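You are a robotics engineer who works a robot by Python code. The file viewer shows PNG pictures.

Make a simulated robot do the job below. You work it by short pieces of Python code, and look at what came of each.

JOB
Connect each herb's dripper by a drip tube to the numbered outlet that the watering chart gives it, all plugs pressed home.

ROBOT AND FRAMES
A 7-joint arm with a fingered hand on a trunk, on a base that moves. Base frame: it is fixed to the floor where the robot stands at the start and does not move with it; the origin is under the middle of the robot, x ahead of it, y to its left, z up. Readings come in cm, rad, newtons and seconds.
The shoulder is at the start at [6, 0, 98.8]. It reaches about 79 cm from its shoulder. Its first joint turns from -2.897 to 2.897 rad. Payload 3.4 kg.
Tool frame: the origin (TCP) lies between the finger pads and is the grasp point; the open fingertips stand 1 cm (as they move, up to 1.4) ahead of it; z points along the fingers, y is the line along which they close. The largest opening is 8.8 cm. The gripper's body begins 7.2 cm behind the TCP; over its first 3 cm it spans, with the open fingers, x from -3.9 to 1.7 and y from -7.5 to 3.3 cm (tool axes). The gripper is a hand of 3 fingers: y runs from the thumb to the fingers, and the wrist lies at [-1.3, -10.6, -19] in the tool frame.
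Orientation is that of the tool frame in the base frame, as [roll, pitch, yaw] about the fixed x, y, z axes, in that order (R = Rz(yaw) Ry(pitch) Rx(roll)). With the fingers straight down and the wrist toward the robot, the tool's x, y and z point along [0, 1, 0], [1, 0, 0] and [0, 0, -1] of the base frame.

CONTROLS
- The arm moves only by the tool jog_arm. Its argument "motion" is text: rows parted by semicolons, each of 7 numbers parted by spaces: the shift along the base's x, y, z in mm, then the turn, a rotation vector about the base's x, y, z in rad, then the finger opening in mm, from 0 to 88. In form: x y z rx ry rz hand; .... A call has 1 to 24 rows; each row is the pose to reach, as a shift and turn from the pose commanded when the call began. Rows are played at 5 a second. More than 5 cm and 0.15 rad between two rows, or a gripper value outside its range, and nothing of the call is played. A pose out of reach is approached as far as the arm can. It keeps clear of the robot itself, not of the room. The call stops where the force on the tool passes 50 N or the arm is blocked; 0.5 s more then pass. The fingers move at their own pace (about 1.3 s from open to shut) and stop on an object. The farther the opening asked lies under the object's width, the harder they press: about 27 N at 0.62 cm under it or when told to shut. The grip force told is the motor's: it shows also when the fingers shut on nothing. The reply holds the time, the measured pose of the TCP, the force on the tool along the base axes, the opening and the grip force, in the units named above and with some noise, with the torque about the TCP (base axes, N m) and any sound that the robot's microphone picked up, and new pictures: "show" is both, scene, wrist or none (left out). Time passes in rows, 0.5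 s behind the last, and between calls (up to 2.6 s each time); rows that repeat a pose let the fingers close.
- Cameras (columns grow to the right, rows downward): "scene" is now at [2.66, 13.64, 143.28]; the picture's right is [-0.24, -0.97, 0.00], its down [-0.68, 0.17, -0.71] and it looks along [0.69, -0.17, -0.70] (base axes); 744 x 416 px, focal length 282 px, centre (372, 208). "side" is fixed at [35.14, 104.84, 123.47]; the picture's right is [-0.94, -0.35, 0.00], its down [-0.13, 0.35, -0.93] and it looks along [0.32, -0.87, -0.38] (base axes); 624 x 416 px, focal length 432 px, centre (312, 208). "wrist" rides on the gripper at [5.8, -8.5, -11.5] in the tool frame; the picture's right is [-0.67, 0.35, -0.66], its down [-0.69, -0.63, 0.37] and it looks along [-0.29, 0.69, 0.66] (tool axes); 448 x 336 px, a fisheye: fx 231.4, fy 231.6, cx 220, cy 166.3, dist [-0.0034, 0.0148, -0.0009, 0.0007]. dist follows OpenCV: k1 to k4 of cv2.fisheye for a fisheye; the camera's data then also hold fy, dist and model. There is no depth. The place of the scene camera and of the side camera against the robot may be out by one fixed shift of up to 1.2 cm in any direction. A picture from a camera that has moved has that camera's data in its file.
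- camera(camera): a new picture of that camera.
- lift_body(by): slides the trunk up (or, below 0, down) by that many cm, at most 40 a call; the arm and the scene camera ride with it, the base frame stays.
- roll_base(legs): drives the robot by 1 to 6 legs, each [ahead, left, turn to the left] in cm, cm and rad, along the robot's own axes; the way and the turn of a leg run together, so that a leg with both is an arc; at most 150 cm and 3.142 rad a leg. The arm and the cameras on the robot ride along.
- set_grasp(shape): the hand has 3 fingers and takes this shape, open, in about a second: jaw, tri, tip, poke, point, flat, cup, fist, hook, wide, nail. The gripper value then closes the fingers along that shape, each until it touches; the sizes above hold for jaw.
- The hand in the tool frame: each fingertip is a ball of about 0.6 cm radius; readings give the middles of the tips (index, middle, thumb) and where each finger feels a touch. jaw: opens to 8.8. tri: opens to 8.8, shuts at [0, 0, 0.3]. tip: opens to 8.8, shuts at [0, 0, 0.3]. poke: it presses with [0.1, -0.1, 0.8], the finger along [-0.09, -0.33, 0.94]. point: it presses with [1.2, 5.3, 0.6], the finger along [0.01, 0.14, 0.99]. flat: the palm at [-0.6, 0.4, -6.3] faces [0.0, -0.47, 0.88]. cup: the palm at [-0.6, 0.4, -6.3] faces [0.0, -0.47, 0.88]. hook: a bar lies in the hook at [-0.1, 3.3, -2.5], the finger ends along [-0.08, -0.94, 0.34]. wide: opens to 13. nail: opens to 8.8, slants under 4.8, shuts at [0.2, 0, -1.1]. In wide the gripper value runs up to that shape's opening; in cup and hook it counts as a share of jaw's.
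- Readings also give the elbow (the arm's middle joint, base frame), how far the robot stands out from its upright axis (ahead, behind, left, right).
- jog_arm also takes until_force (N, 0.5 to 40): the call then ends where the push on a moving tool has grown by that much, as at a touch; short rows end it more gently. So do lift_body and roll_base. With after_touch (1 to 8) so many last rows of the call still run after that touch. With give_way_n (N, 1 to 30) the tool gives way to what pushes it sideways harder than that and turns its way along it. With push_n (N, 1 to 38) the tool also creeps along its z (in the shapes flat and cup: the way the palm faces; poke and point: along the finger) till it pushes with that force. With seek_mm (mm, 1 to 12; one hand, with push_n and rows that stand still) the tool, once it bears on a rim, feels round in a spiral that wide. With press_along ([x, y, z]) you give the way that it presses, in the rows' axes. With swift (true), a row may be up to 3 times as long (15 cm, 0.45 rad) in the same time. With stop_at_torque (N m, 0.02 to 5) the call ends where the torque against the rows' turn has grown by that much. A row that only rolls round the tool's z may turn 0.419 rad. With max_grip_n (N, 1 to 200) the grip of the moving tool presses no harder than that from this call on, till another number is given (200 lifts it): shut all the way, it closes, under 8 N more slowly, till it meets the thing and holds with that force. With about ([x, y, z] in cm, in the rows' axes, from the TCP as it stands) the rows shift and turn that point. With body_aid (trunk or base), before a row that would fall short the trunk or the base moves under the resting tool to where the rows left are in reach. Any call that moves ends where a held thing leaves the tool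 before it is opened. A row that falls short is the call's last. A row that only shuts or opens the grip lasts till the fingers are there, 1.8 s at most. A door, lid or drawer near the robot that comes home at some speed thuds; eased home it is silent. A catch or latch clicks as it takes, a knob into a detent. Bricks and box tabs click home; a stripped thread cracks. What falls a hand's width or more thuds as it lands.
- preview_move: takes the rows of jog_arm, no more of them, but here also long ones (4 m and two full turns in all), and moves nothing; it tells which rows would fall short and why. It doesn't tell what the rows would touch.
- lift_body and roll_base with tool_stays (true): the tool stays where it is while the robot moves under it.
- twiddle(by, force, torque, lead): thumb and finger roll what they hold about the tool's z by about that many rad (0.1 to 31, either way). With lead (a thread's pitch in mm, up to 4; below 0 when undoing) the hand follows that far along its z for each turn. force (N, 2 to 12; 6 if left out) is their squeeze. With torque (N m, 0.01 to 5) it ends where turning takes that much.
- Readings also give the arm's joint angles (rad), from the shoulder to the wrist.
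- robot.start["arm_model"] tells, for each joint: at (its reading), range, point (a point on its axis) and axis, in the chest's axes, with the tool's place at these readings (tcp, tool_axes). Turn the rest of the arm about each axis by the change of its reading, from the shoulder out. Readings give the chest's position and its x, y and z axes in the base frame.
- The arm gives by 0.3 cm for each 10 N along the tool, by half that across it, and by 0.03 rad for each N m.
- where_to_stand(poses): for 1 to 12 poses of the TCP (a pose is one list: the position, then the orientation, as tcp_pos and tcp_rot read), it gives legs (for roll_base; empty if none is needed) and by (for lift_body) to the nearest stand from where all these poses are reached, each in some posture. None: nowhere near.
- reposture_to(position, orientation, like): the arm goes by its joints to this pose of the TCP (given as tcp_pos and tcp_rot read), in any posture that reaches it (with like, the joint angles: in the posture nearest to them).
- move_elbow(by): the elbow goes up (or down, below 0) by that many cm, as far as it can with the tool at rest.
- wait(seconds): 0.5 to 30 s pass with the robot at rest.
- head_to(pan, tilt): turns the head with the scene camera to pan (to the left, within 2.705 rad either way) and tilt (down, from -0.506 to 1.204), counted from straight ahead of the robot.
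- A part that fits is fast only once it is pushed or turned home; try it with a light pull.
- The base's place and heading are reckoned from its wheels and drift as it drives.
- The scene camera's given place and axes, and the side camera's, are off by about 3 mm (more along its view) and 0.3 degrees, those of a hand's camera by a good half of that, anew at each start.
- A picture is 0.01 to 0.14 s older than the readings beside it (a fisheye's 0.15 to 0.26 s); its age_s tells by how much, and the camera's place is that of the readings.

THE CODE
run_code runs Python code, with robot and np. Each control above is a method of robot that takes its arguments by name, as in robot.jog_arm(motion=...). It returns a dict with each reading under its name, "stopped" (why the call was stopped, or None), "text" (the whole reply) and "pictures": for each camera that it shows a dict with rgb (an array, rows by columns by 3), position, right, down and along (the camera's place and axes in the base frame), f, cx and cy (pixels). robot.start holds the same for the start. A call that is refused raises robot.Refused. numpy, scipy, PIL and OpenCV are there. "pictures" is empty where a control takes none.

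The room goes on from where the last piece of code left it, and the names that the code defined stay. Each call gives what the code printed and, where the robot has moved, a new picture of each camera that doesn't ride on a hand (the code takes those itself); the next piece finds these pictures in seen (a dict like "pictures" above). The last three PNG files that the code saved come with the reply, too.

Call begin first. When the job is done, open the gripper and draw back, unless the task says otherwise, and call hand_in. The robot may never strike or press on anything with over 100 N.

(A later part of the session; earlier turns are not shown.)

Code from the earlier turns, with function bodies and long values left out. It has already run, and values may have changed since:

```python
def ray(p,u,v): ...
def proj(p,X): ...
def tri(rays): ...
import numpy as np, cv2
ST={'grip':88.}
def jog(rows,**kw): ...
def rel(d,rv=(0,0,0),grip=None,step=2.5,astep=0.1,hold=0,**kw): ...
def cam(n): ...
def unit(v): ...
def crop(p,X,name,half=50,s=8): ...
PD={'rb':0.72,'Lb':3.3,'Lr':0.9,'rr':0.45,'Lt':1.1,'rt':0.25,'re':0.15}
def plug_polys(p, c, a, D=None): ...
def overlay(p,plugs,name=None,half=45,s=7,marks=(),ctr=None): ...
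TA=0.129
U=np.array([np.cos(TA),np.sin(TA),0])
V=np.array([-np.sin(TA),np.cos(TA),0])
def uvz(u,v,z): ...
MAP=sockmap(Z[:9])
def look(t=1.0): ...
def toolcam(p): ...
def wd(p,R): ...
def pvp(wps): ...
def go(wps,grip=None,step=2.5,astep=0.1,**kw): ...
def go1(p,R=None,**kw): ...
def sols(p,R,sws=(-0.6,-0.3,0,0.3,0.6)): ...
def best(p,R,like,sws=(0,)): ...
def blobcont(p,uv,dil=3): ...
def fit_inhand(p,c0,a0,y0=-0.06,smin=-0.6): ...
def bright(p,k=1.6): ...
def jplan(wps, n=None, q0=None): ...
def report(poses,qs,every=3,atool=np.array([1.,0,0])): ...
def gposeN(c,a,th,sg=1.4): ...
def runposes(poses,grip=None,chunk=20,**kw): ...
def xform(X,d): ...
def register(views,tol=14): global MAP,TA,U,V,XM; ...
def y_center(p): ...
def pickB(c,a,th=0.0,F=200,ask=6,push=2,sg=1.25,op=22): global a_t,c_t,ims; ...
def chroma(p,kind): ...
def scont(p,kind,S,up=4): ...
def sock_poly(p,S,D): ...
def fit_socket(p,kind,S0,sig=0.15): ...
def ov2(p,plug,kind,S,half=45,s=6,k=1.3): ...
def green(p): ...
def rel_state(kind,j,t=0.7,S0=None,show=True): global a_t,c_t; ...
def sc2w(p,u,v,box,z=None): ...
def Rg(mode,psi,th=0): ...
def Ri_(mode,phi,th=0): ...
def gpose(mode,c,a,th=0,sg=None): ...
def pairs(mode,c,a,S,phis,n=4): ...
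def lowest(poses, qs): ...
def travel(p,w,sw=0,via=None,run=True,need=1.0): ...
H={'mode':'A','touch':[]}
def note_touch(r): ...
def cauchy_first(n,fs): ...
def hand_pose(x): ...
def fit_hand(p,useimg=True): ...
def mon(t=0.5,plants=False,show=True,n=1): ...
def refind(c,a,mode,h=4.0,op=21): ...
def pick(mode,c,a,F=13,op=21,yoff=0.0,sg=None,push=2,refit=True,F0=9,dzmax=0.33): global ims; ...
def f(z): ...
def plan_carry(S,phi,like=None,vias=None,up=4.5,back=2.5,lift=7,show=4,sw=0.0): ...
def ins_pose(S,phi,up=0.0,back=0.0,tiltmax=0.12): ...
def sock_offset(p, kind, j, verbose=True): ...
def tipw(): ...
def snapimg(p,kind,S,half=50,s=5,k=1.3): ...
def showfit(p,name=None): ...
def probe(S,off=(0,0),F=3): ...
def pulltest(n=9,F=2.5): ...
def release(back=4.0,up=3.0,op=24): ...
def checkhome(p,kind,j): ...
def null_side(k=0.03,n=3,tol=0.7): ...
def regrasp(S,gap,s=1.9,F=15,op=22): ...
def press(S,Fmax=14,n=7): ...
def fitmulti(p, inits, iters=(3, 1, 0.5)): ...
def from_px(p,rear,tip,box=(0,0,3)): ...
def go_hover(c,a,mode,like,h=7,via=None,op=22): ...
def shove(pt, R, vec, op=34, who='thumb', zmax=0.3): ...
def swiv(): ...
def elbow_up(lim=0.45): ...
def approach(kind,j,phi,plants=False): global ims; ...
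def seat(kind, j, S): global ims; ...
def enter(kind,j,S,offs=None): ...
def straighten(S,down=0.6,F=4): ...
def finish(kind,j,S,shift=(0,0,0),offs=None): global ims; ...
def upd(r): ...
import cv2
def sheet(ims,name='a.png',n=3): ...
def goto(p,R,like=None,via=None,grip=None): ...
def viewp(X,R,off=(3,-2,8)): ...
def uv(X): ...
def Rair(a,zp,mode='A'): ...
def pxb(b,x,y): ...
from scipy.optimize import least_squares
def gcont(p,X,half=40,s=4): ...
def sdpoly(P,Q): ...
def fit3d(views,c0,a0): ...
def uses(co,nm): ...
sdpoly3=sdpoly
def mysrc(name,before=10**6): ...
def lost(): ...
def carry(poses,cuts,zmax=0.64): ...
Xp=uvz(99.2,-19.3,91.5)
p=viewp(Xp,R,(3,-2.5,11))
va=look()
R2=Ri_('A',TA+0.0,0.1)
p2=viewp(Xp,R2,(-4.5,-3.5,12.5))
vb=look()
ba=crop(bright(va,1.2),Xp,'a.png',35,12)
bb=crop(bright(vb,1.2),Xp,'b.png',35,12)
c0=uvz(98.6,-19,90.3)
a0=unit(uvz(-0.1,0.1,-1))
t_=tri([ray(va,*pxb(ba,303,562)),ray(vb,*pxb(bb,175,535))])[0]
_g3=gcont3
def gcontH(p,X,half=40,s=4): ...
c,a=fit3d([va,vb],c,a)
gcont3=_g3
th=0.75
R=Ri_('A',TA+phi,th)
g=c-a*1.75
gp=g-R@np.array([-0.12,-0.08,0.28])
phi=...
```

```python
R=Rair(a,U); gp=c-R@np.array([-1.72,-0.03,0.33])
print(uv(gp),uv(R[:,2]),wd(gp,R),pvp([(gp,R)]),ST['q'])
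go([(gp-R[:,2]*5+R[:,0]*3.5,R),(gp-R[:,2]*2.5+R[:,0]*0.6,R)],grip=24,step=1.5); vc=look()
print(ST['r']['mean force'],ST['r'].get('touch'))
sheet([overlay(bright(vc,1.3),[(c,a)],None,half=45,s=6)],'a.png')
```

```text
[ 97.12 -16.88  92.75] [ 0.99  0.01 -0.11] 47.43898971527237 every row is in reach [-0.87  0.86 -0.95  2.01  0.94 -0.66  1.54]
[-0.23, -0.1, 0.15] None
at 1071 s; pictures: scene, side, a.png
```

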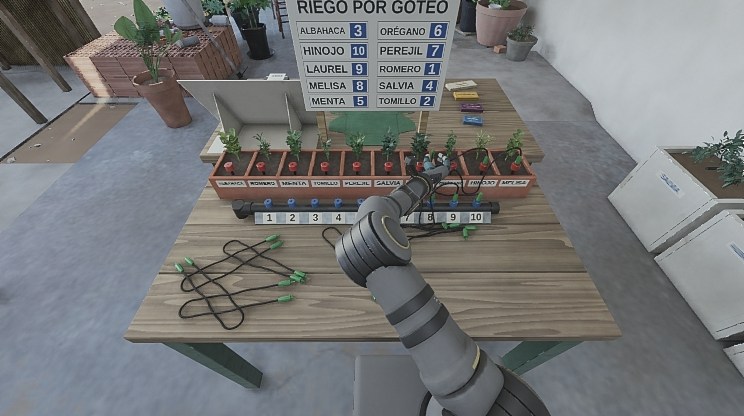

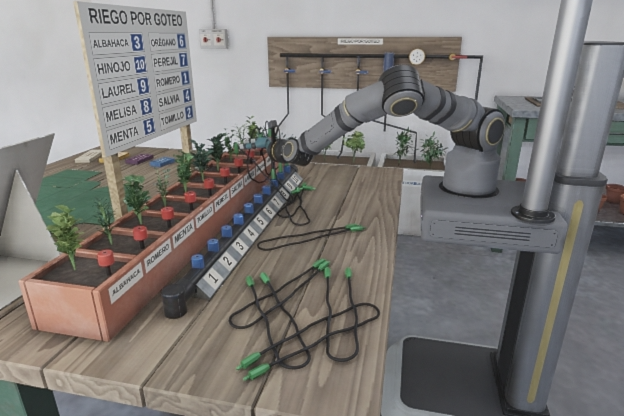

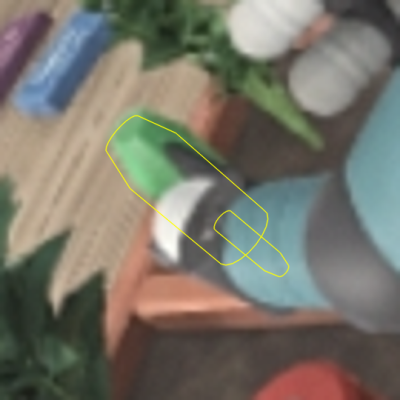

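```python
gp2=gp+R@np.array([0,0.08,-0.05])
go1(gp2-R[:,2]*0.8,R,step=0.8,until_force=2.5); v7=look()
go1(gp2,R,step=0.4,until_force=2.5); v8=look()
r=jog([[0,0,0,0,0,0,15]]*3); v9=look()
print(r['width'],r.get('touch'), R.T@(c-ST['p']),ST['r']['mean force'])
def intool(v,x): 
    H['mode']='A'; c_,a_=hand_pose(np.array(x)); return overlay(bright(toolcam(v),1.3),[(c_,a_)],half=36,s=6,ctr=np.array([0.6,0,0.3]))
sheet([overlay(bright(v,1.3),[(c,a)],None,half=40,s=5) for v in (v7,v8)]+[intool(v9,[1.72,-0.05,0.33,0,0])])
crop(cam('side'),c,'c.png',25,16)
```

```text
1.56 None [-1.59 -0.11  0.32] [-0.13, -0.22, 0.07]
at 1077 s; pictures: scene, side, a.png, c.png
```

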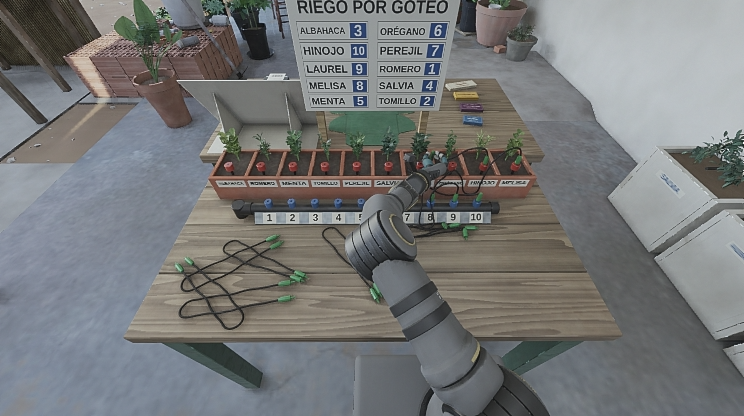

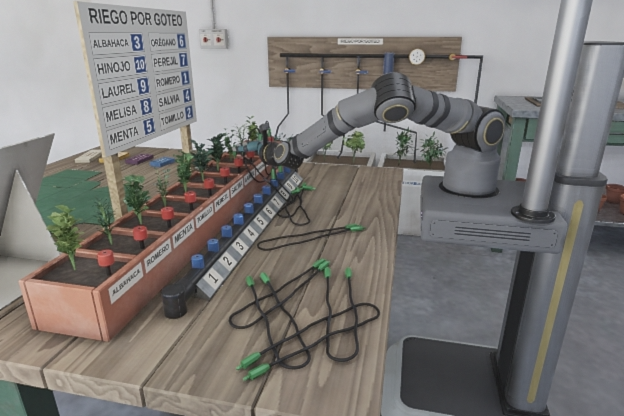

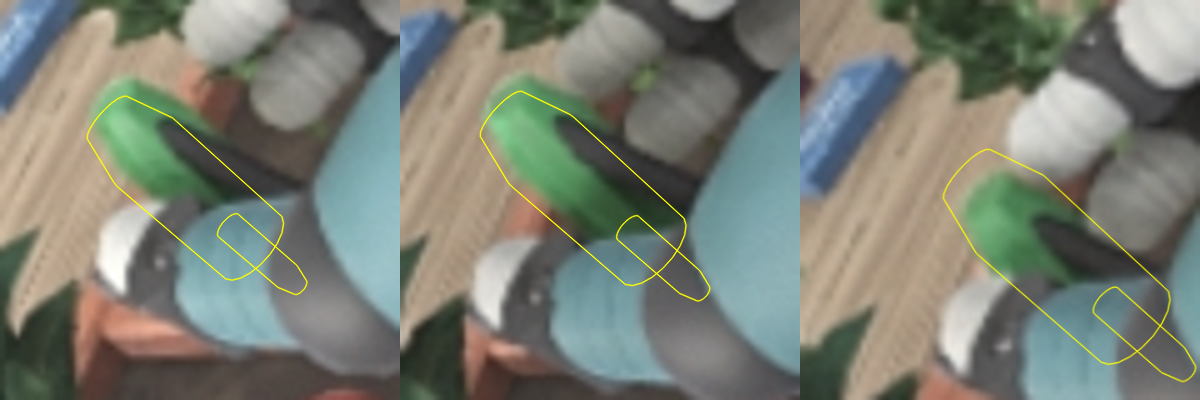

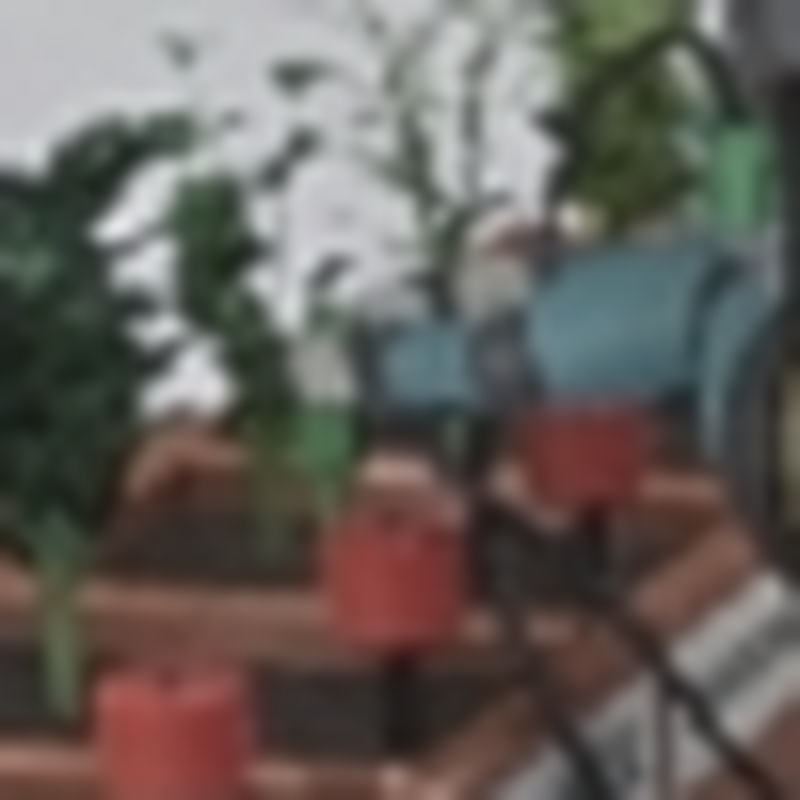

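```python
rel(-R[:,0]*0.4,grip=15); v9=look()
sheet([intool(v9,[1.72,-0.05,0.33,0,0])]); print(ST['r'].get('touch'))
```

```text
None
at 1079 s; pictures: scene, side, a.png
```

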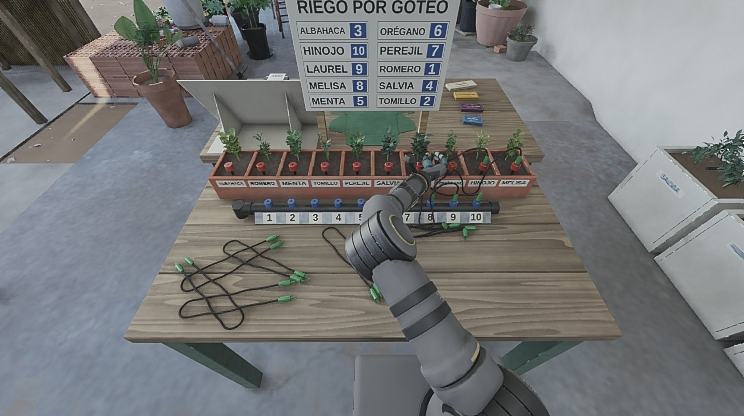

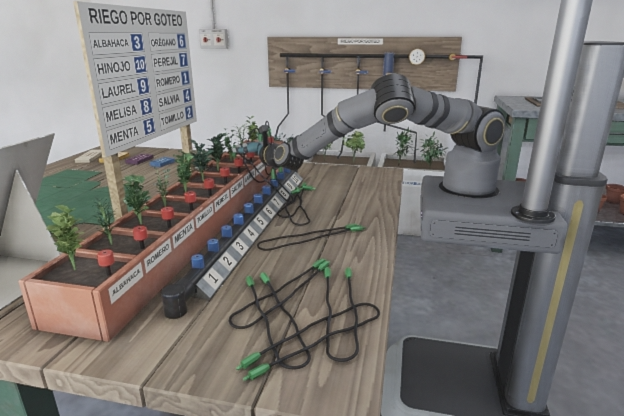

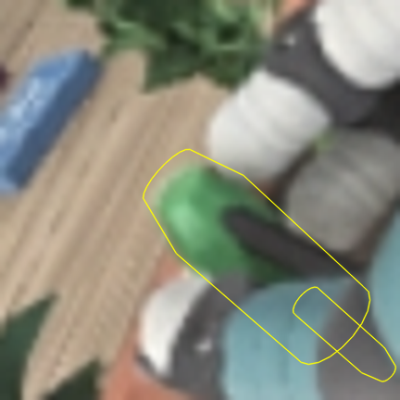

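```python
def fit_loose(v,x0=(1.9,-0.05,0.33,0,0),ysig=0.12):
    H['mode']='A'; t=toolcam(v); Q=gcont3(t,np.array([0.7,0,0.3]),30)
    hull=cv2.convexHull(Q.astype(np.float32))[:,0]; Q=Q[np.abs(sdpoly3(hull,Q))<0.6]
    def f(x):
        c_,a_=hand_pose(x[:5]); d=np.min([sdpoly3(P,Q) for P in plug_polys(t,c_,a_)],0)-x[5]
        return np.r_[d,(x[1]-x0[1])/ysig,x[3]/0.1,(x[5]-0.3)*4]
    x=np.r_[x0,0.3]
    for s_ in (3,1,0.5): x=least_squares(f,x,loss='cauchy',f_scale=s_,x_scale=0.1).x
    im=intool(v,x[:5]); u0=np.ravel(proj(t,np.array([0.6,0,0.3]))); 
    im=np.ascontiguousarray(im)
    for q in Q: cv2.circle(im,tuple(int(k) for k in (q-[int(u0[0]-36),int(u0[1]-36)]+0.5)*6),1,(255,0,0),-1)
    print('loose',x.round(2)); return x[:5],im
x,im=fit_loose(v9); x2,im2=fit_loose(v9,(1.9,-0.05,0.5,0,-0.4))
sheet([im,im2]); crop(cam('side'),c,'c.png',20,20)
```

```text
loose [ 1.9  -0.04  0.4  -0.    0.03 -0.81]
loose [ 2.72  1.12  2.06 -0.64 -0.82  0.31]
at 1079 s; pictures: a.png, c.png
```

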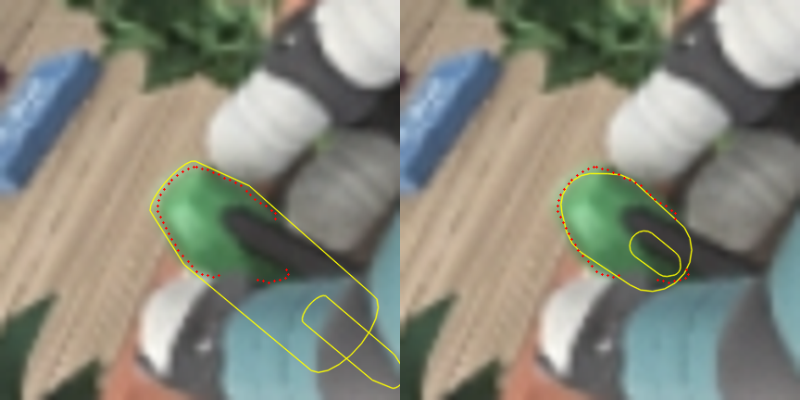

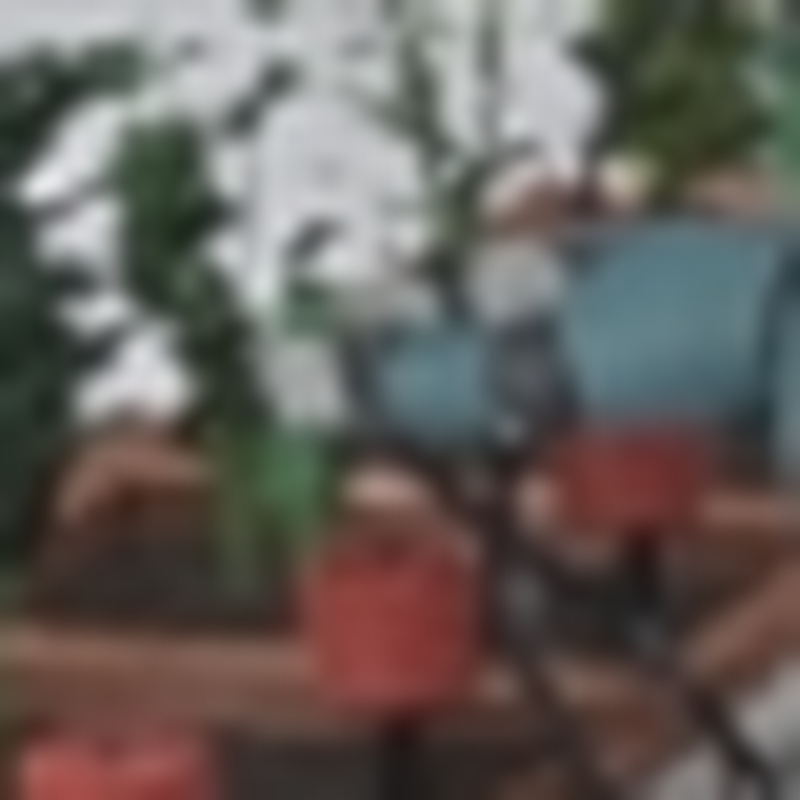

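```python
jog([[0,0,0,0,0,0,25]]*3)
rel(-R[:,2]*2.5+np.array([0,0,4.]),step=1.2)
Xp=c-a*1.5
R2=Ri_('A',TA+0.0,0.1); p2=viewp(Xp,R2,(-4.5,-3.5,11)); print(uv(p2))
go1(p2,R2); vb=look()
R1=Ri_('A',TA+0.05,0.85); p1=viewp(Xp,R1,(1.5,-2,7.5)); print(uv(p1),pvp([(p1,R1)]))
go1(p1,R1); va=look(); print(ST['q'])
gcont3=gcontH
c,a=fit3d([va,vb],c,a); print(uv(c),uv(a),uv(c-a*2.96))
gcont3=_g3
sheet([overlay(bright(v,1.3),[(c,a)],None,half=35,s=6) for v in (va,vb)],'c.png')
```

```text
[ 86.92 -20.33  98.08]
[ 91.45 -19.13  97.15] every row is in reach
[-0.44  0.62 -0.46  1.49  2.32 -0.63 -0.67]
fit3d shift [-0.57 -0.44  0.52  0.11  0.06 -0.35] med res 0.34
[ 96.63 -17.08  91.53] [-0.01  0.   -1.  ] [ 96.65 -17.1   94.49]
at 1089 s; pictures: scene, side, c.png
```

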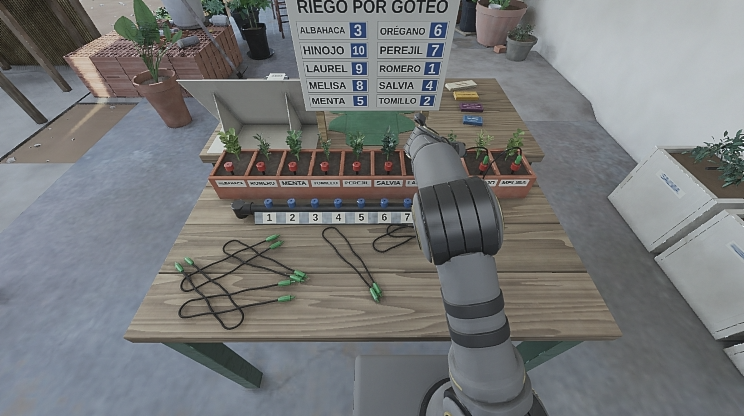

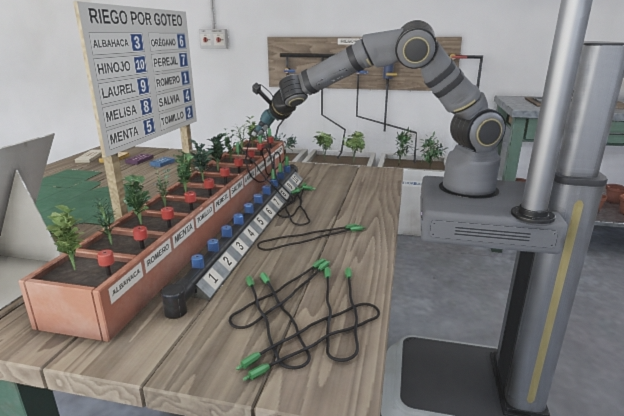

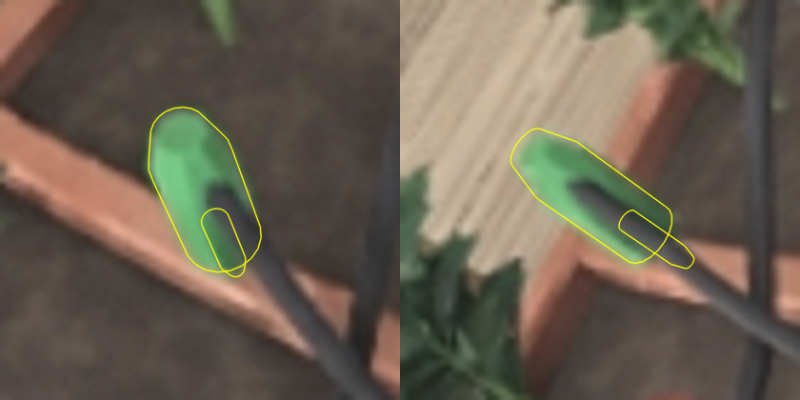

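```python
th=0.75; R=Ri_('A',TA+0.0,th); g=c-a*1.6; gp=g-R@np.array([-0.12,0.0,0.28])
print(uv(gp),pvp([(gp,R)]))
go1(gp+np.array([0,0,3.5])-U*0.8,R,grip=25,step=1.5); v6=look()
go1(gp+np.array([0,0,1.5]),R,step=0.8,until_force=2.5); v7=look()
go1(gp,R,step=0.5,until_force=2.5); v8=look()
print(R.T@(g-ST['p']),ST['r']['mean force'],ST['r'].get('touch'))
sheet([overlay(bright(v,1.3),[(c,a)],None,half=40,s=5) for v in (v6,v7,v8)])
crop(cam('side'),c,'c.png',20,20)
```

```text
[ 96.52 -17.09  93.41] every row is in reach
[-0.13  0.06  0.37] [0.4, 0.04, 0.26] None
at 1096 s; pictures: scene, side, a.png, c.png
```

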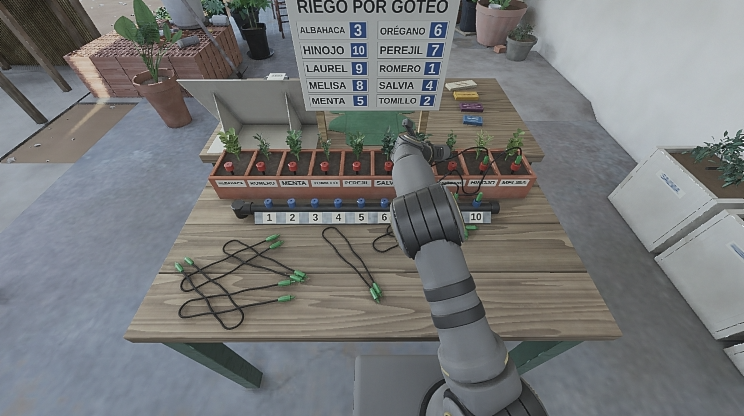

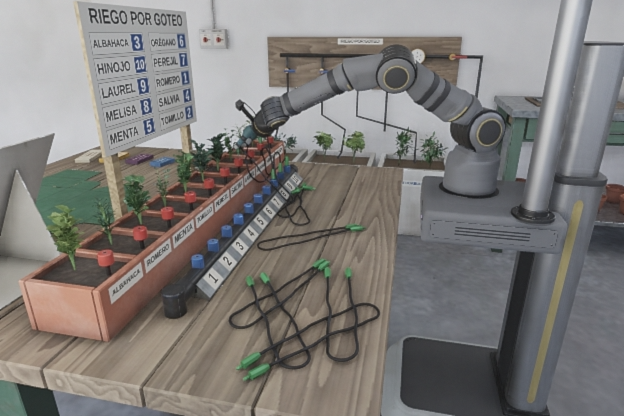

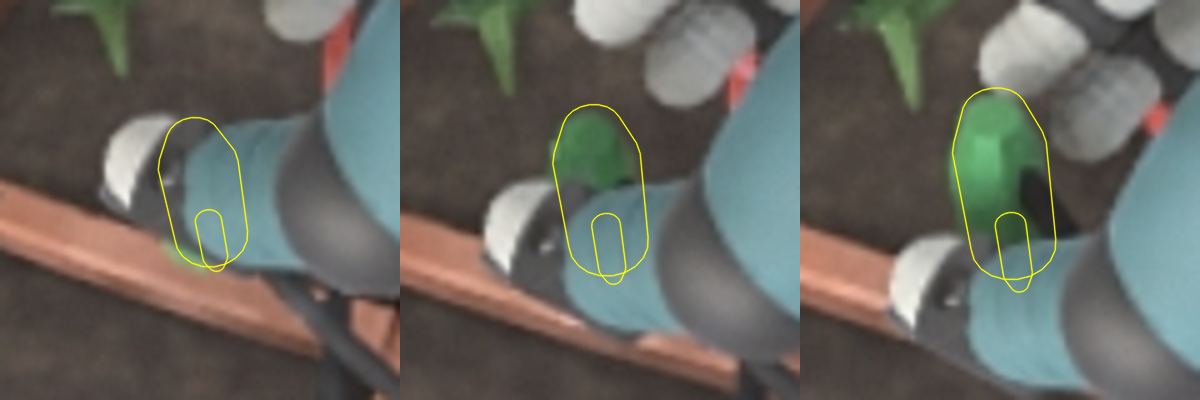

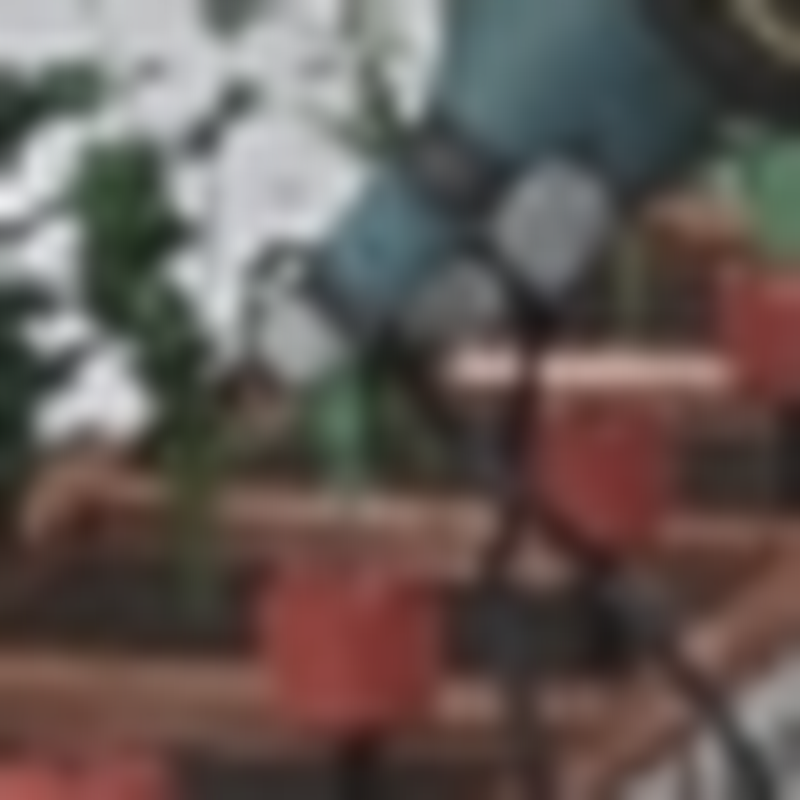

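```python
rel(R@np.array([-0.05,0.03,0.15]),grip=17); 
r=jog([[0,0,0,0,0,0,4]]*2,max_grip_n=8); print(r['width'],r['grip_force'],r.get('touch'),r['fingertips'])
v9=look(); print(ST['r']['width'],ST['r'].get('touch'))
sheet([overlay(bright(v9,1.3),[(c,a)],None,half=36,s=8)])
crop(cam('side'),c,'c.png',20,20)
```

```text
0.94 8.2 [[0.41, 0.54, 0.17], [-0.75, 0.74, 0.33], [-0.12, -0.54, 0.15]] [[0.49, 0.88, 0.3], [-0.91, 1.06, 0.32], [-0.01, -1.02, 0.16]]
1.03 [[0.39, 0.6, 0.19], [-0.81, 0.59, 0.44], [-0.1, -0.59, 0.08]]
at 1099 s; pictures: scene, side, a.png, c.png
```

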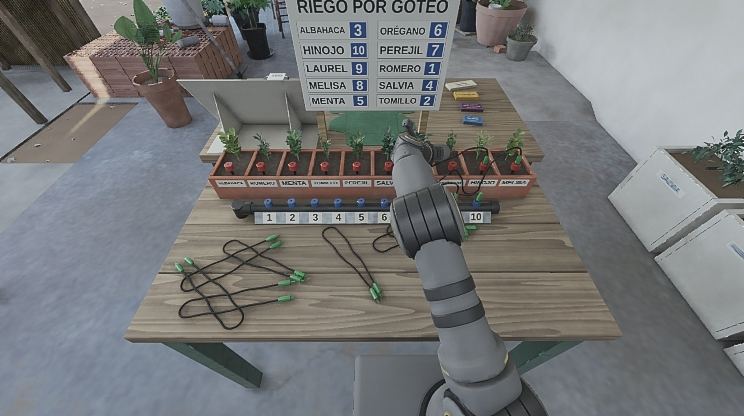

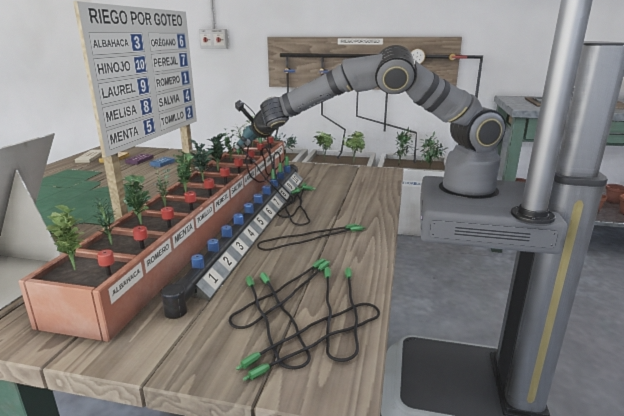

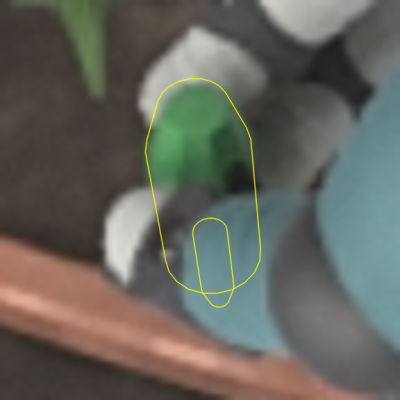

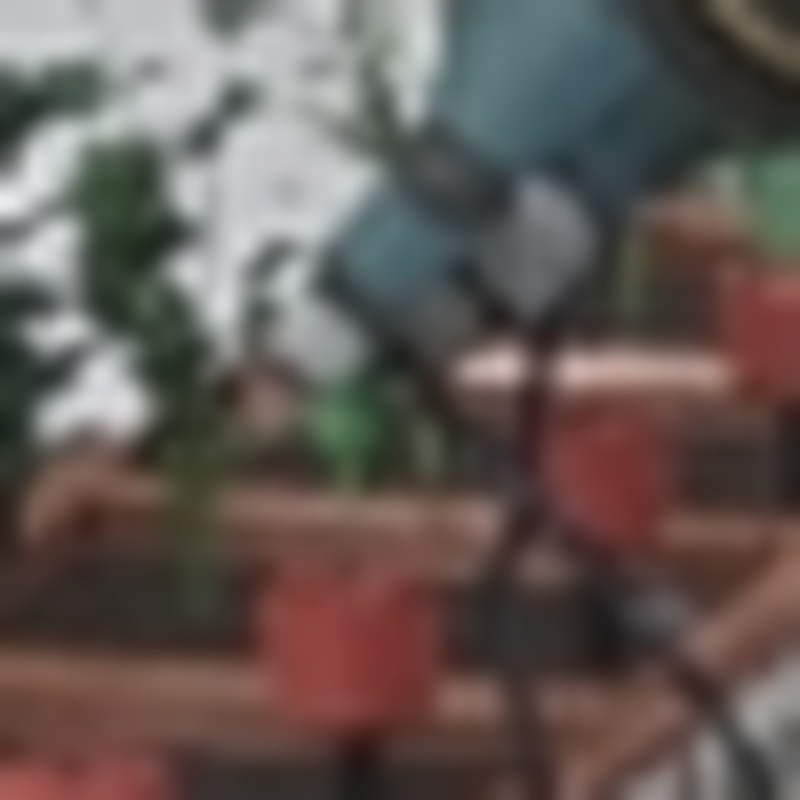

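```python
r=jog([[0,0,0,0,0,0,0]]*2,max_grip_n=12); v9=look(); print(ST['r']['width'],ST['r'].get('touch'))
ct=ST['R'].T@(c-ST['p']); at=ST['R'].T@a; print(ct,at)
H.update(mode='A',c=ct,a=at,tip=ct+at*PD['Lt'],snap=False)
d=sock_offset(v9,'r',6); S=MAP['r'][6]+d
rel([0,0,1.4],step=0.7); e=S+[0,0,1.3]-tipw(); rel(e,step=1.0); v10=look(); 
e=S+[0,0,0.5]-tipw(); rel(e,step=0.5); v11=look(); print(tipw()-S,ST['r']['width'],ST['r'].get('touch'),ST['r']['mean force'])
sock_offset(v11,'r',6)
sheet([overlay(bright(toolcam(v),1.3),[(ct,at)],None,half=36,s=8) for v in (v9,v11)]+[snapimg(v11,'r',S,half=45,s=4)])
crop(cam('side'),S,'c.png',20,20)
```

```text
0.91 [[0.42, 0.65, 0.21], [-0.72, 0.55, 0.43], [-0.09, -0.58, 0.14]]
[-1.36 -0.04  1.24] [-0.74 -0.01  0.67]
   offset [0.03 0.2  0.07] holes ['r6'] outlines ['b7', 'r6', 'r7'] 0.31
[-0.05 -0.    0.38] 0.9 [[0.31, 0.52, 0.2], [-0.89, 0.58, 0.37], [-0.09, -0.47, 0.09]] [0.01, 0.13, 0.19]
   offset [ 0.06  0.23 -0.07] holes [] outlines ['r6'] 0.19
at 1105 s; pictures: scene, side, a.png, c.png
```

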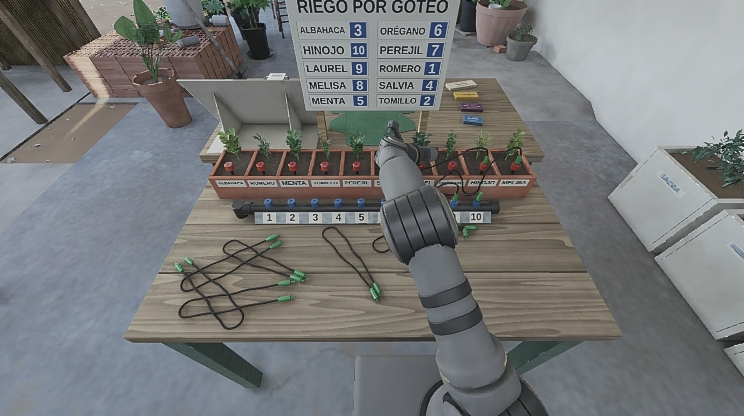

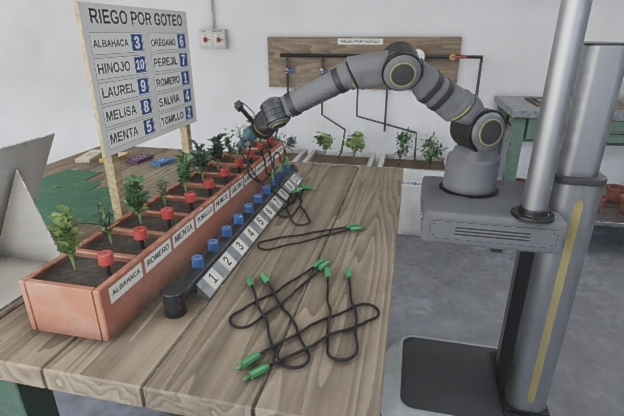

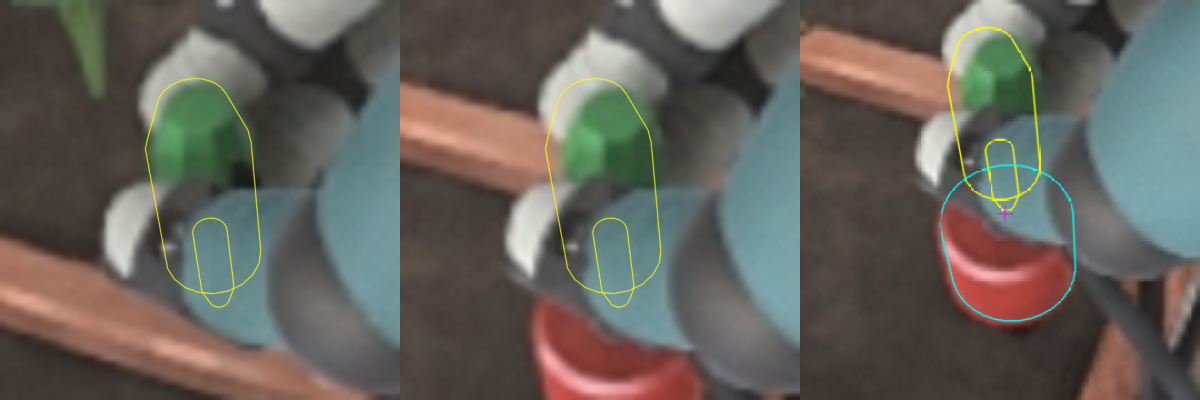

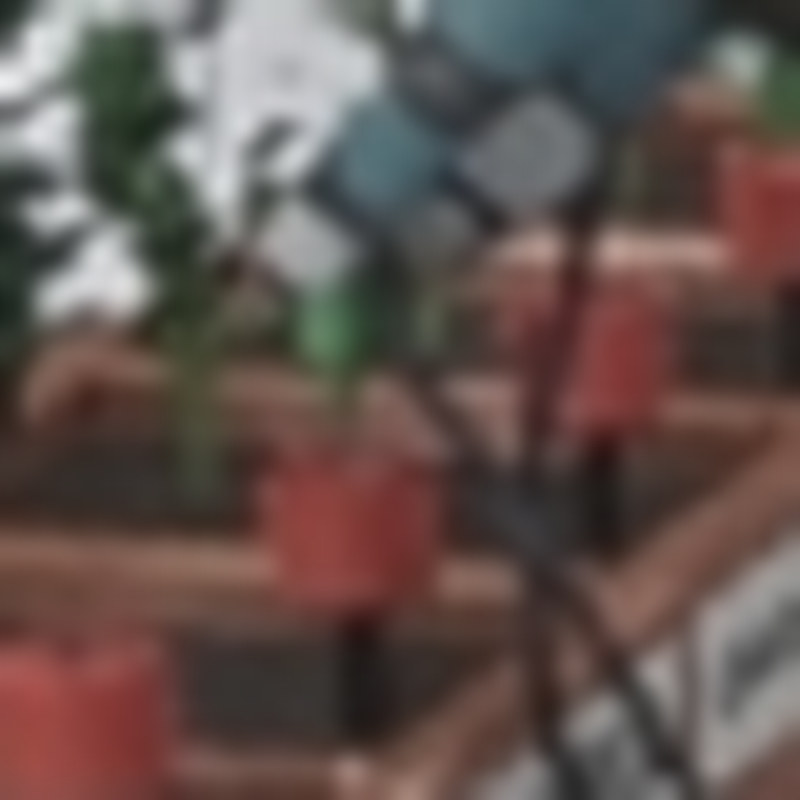

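```python
dep,p=probe(S,F=2.5); lost()
print(ST['r'].get('touch'))
sheet([overlay(bright(toolcam(p),1.3),[(ct,at)],None,half=36,s=8),snapimg(p,'r',S,half=45,s=4)])
crop(cam('side'),S,'c.png',20,20)
```

```text
probe off [0 0] -> tip-S [ 0.03 -0.08 -0.45] F [0.04, -0.61, 1.12] w 0.77 stopped  
[[0.3, 0.51, 0.28], [-0.8, 0.64, 0.38], [-0.02, -0.51, 0.05]]
at 1109 s; pictures: scene, side, a.png, c.png
```

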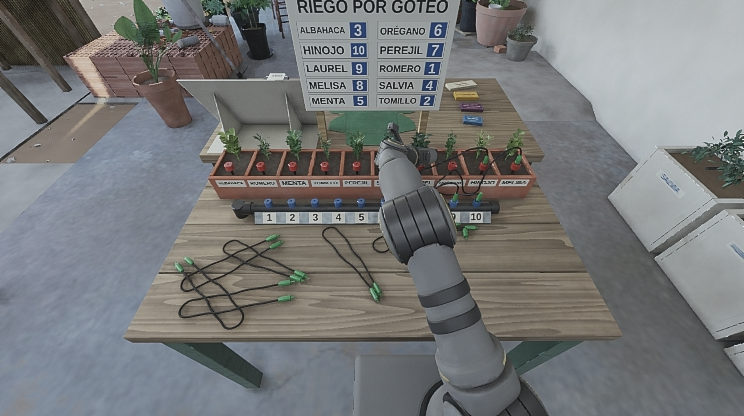

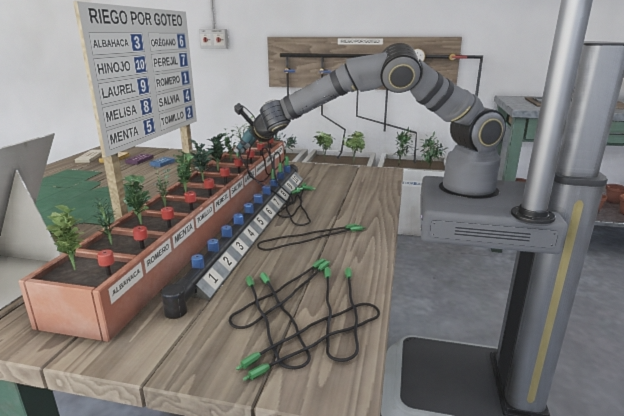

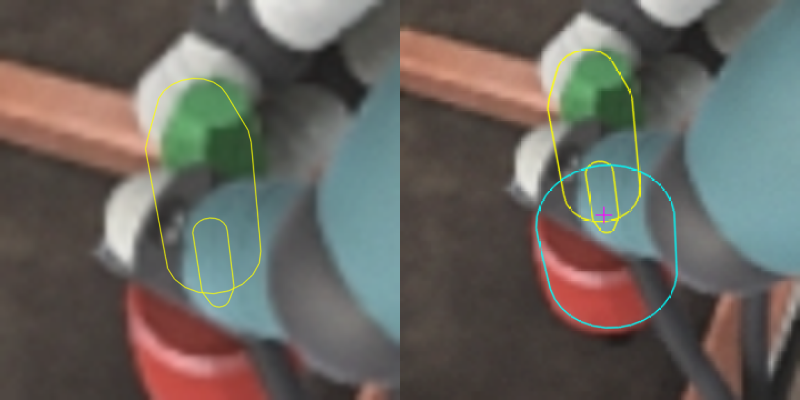

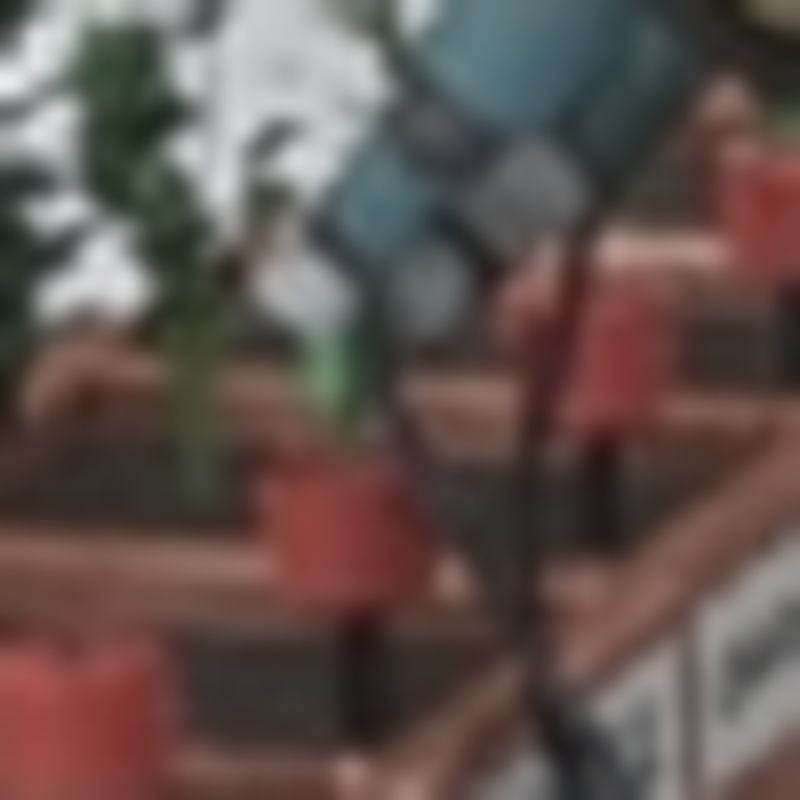

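```python
print(mysrc('null_side'))
press(S,Fmax=5,n=2); p=look(0.5); lost()
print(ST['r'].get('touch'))
sheet([overlay(bright(toolcam(p),1.3),[(ct,at)],None,half=36,s=8),snapimg(p,'r',S,half=45,s=4)])
crop(cam('side'),S,'c.png',20,20)
```

```text
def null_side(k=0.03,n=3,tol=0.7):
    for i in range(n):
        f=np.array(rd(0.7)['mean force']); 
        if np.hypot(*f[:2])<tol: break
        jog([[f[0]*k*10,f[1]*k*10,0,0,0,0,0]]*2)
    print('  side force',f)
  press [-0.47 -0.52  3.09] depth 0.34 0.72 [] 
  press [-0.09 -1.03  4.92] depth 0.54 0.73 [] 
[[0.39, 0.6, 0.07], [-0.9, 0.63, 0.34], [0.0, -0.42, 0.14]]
at 1113 s; pictures: scene, side, a.png, c.png
```

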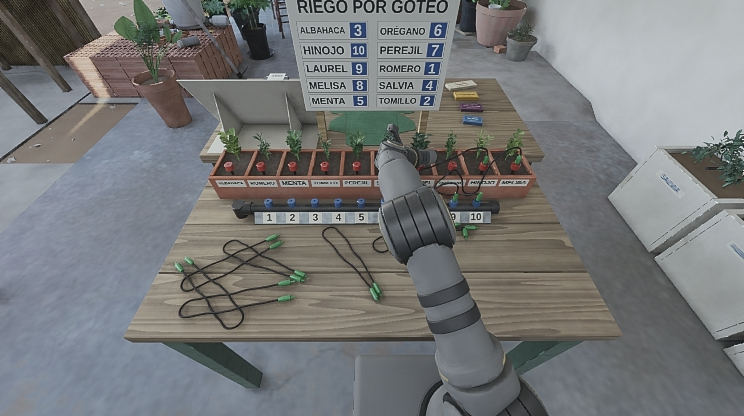

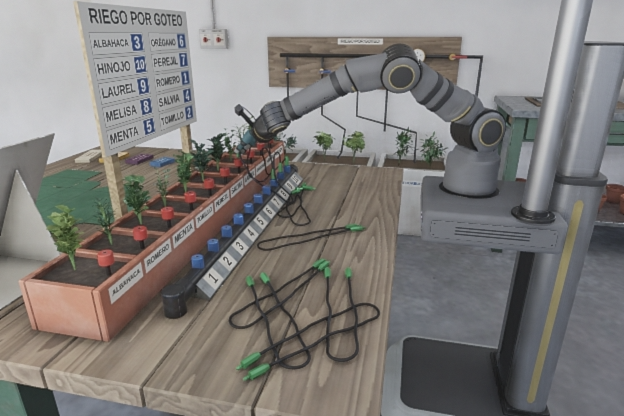

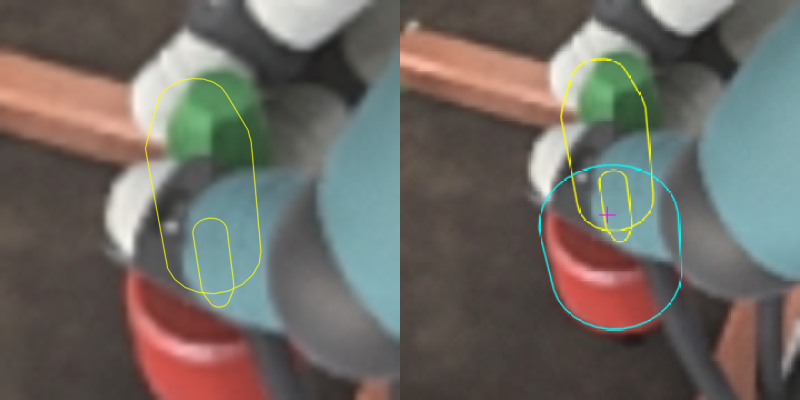

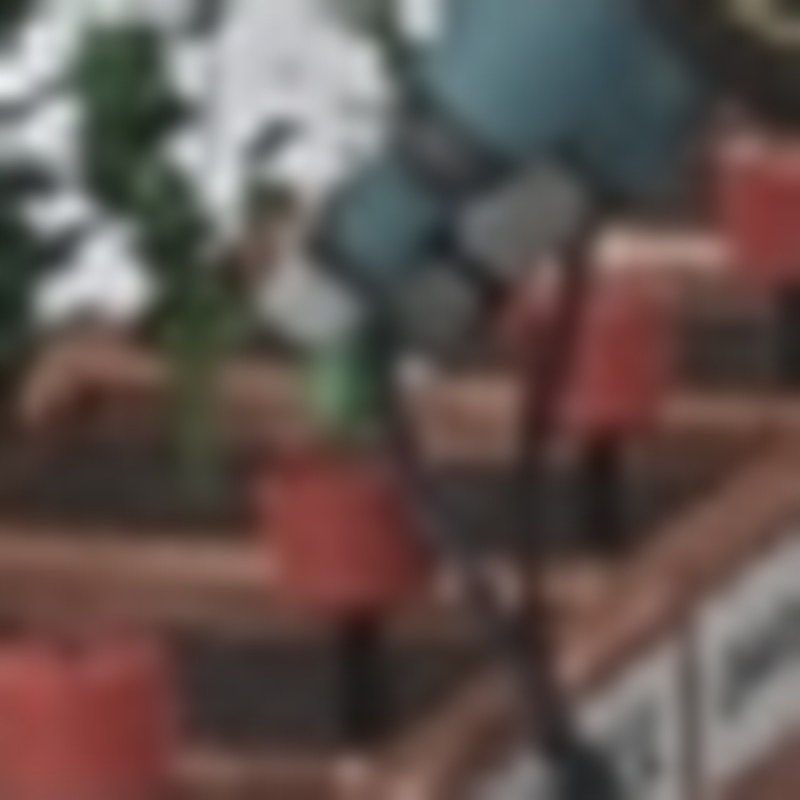

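```python
e=U*0.38+V*0.15
r=jog([[e[0]*10*(i+1)/5,e[1]*10*(i+1)/5,0.3,0,0,0,0] for i in range(5)]+[[e[0]*10,e[1]*10,-0.5*(i+1),0,0,0,0] for i in range(4)],until_force=3); p=look(0.7); lost()
print(tipw()-S,ST['r']['mean force'],ST['r']['width'],ST['r'].get('touch'))
sheet([overlay(bright(toolcam(p),1.3),[(ct,at)],None,half=36,s=8),overlay(bright(p,1.3),[(S+[0,0,0.55],np.array([0,0,-1.]))],None,half=36,s=8)])
crop(cam('side'),S,'c.png',20,20)
```

```text
[ 0.24  0.06 -0.74] [-0.82, -1.55, 5.78] 0.79 [[0.45, 0.63, 0.05], [-0.9, 0.67, 0.34], [-0.06, -0.37, 0.1]]
at 1115 s; pictures: scene, side, a.png, c.png
```

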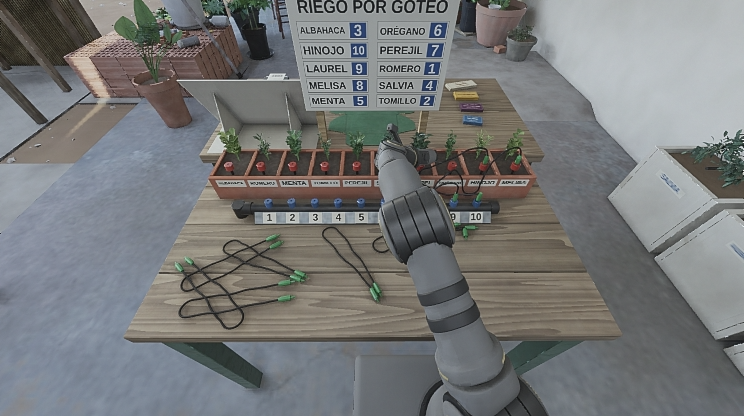

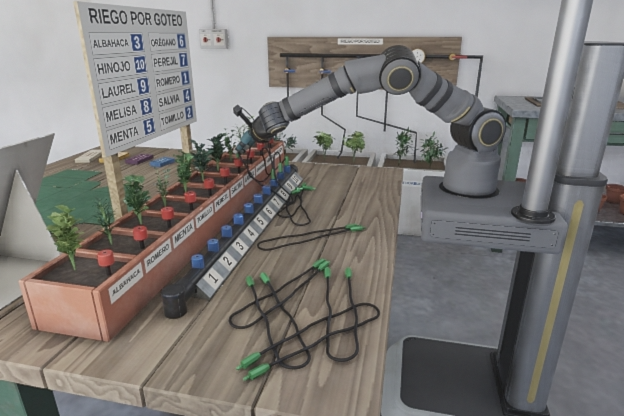

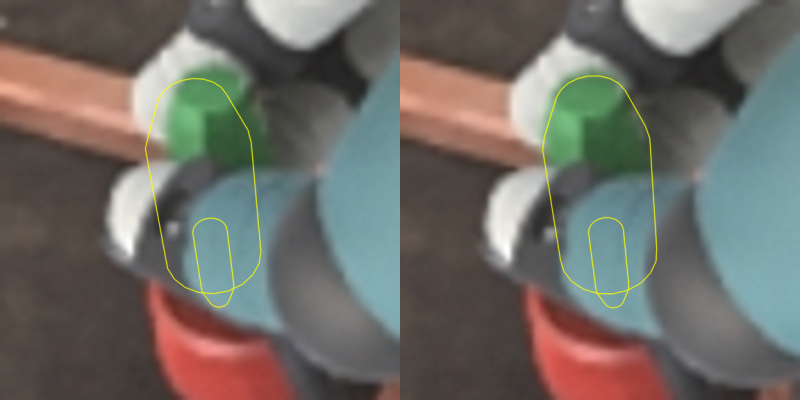

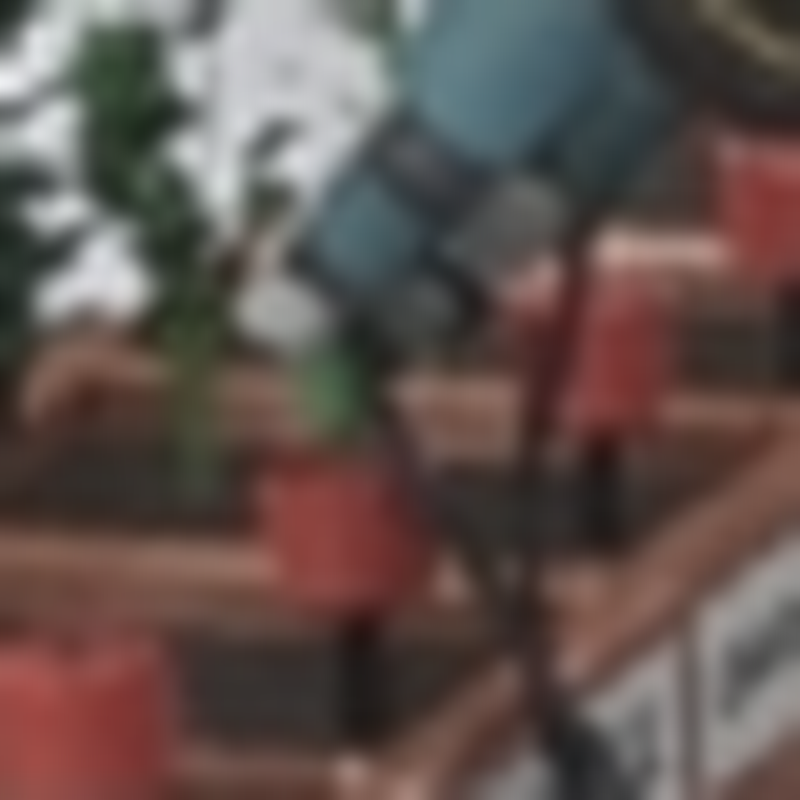

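```python
H['tip']=ST['R'].T@(S-np.array([0,0,0.53])-ST['p']); H['c']=H['tip']-H['a']*PD['Lt']
jog([[0,0,0,0,0,0,0]],max_grip_n=17)
press(S,Fmax=14.5); p=look(0.5)
print(H['snap'],ST['r']['width'],ST['r'].get('touch'))
sheet([overlay(bright(p,1.3),[(S+[0,0,0.0],np.array([0,0,-1.]))],None,half=36,s=8)])
crop(cam('side'),S,'c.png',20,20)
```

```text
press [-2.06 -0.86  7.42] depth 0.54 0.73 [] 
  press [ 5.01 -1.15 10.48] depth 0.83 0.62 [] 
  press [ 5.54 -0.27  7.33] depth 1.03 0.27 [] 
  press [ 7.01  0.31 11.04] depth 1.15 0.35 [] 
  press [ 4.02 -0.94 12.82] depth 1.20 0.32 [] 
  press [ 3.82 -0.51 15.91] depth 1.21 0.36 [] 
False 0.36 [[0.2, 0.73, -1.17], [-1.19, 0.61, 0.58], [0.16, -0.12, -0.36]]
at 1125 s; pictures: scene, side, a.png, c.png
```

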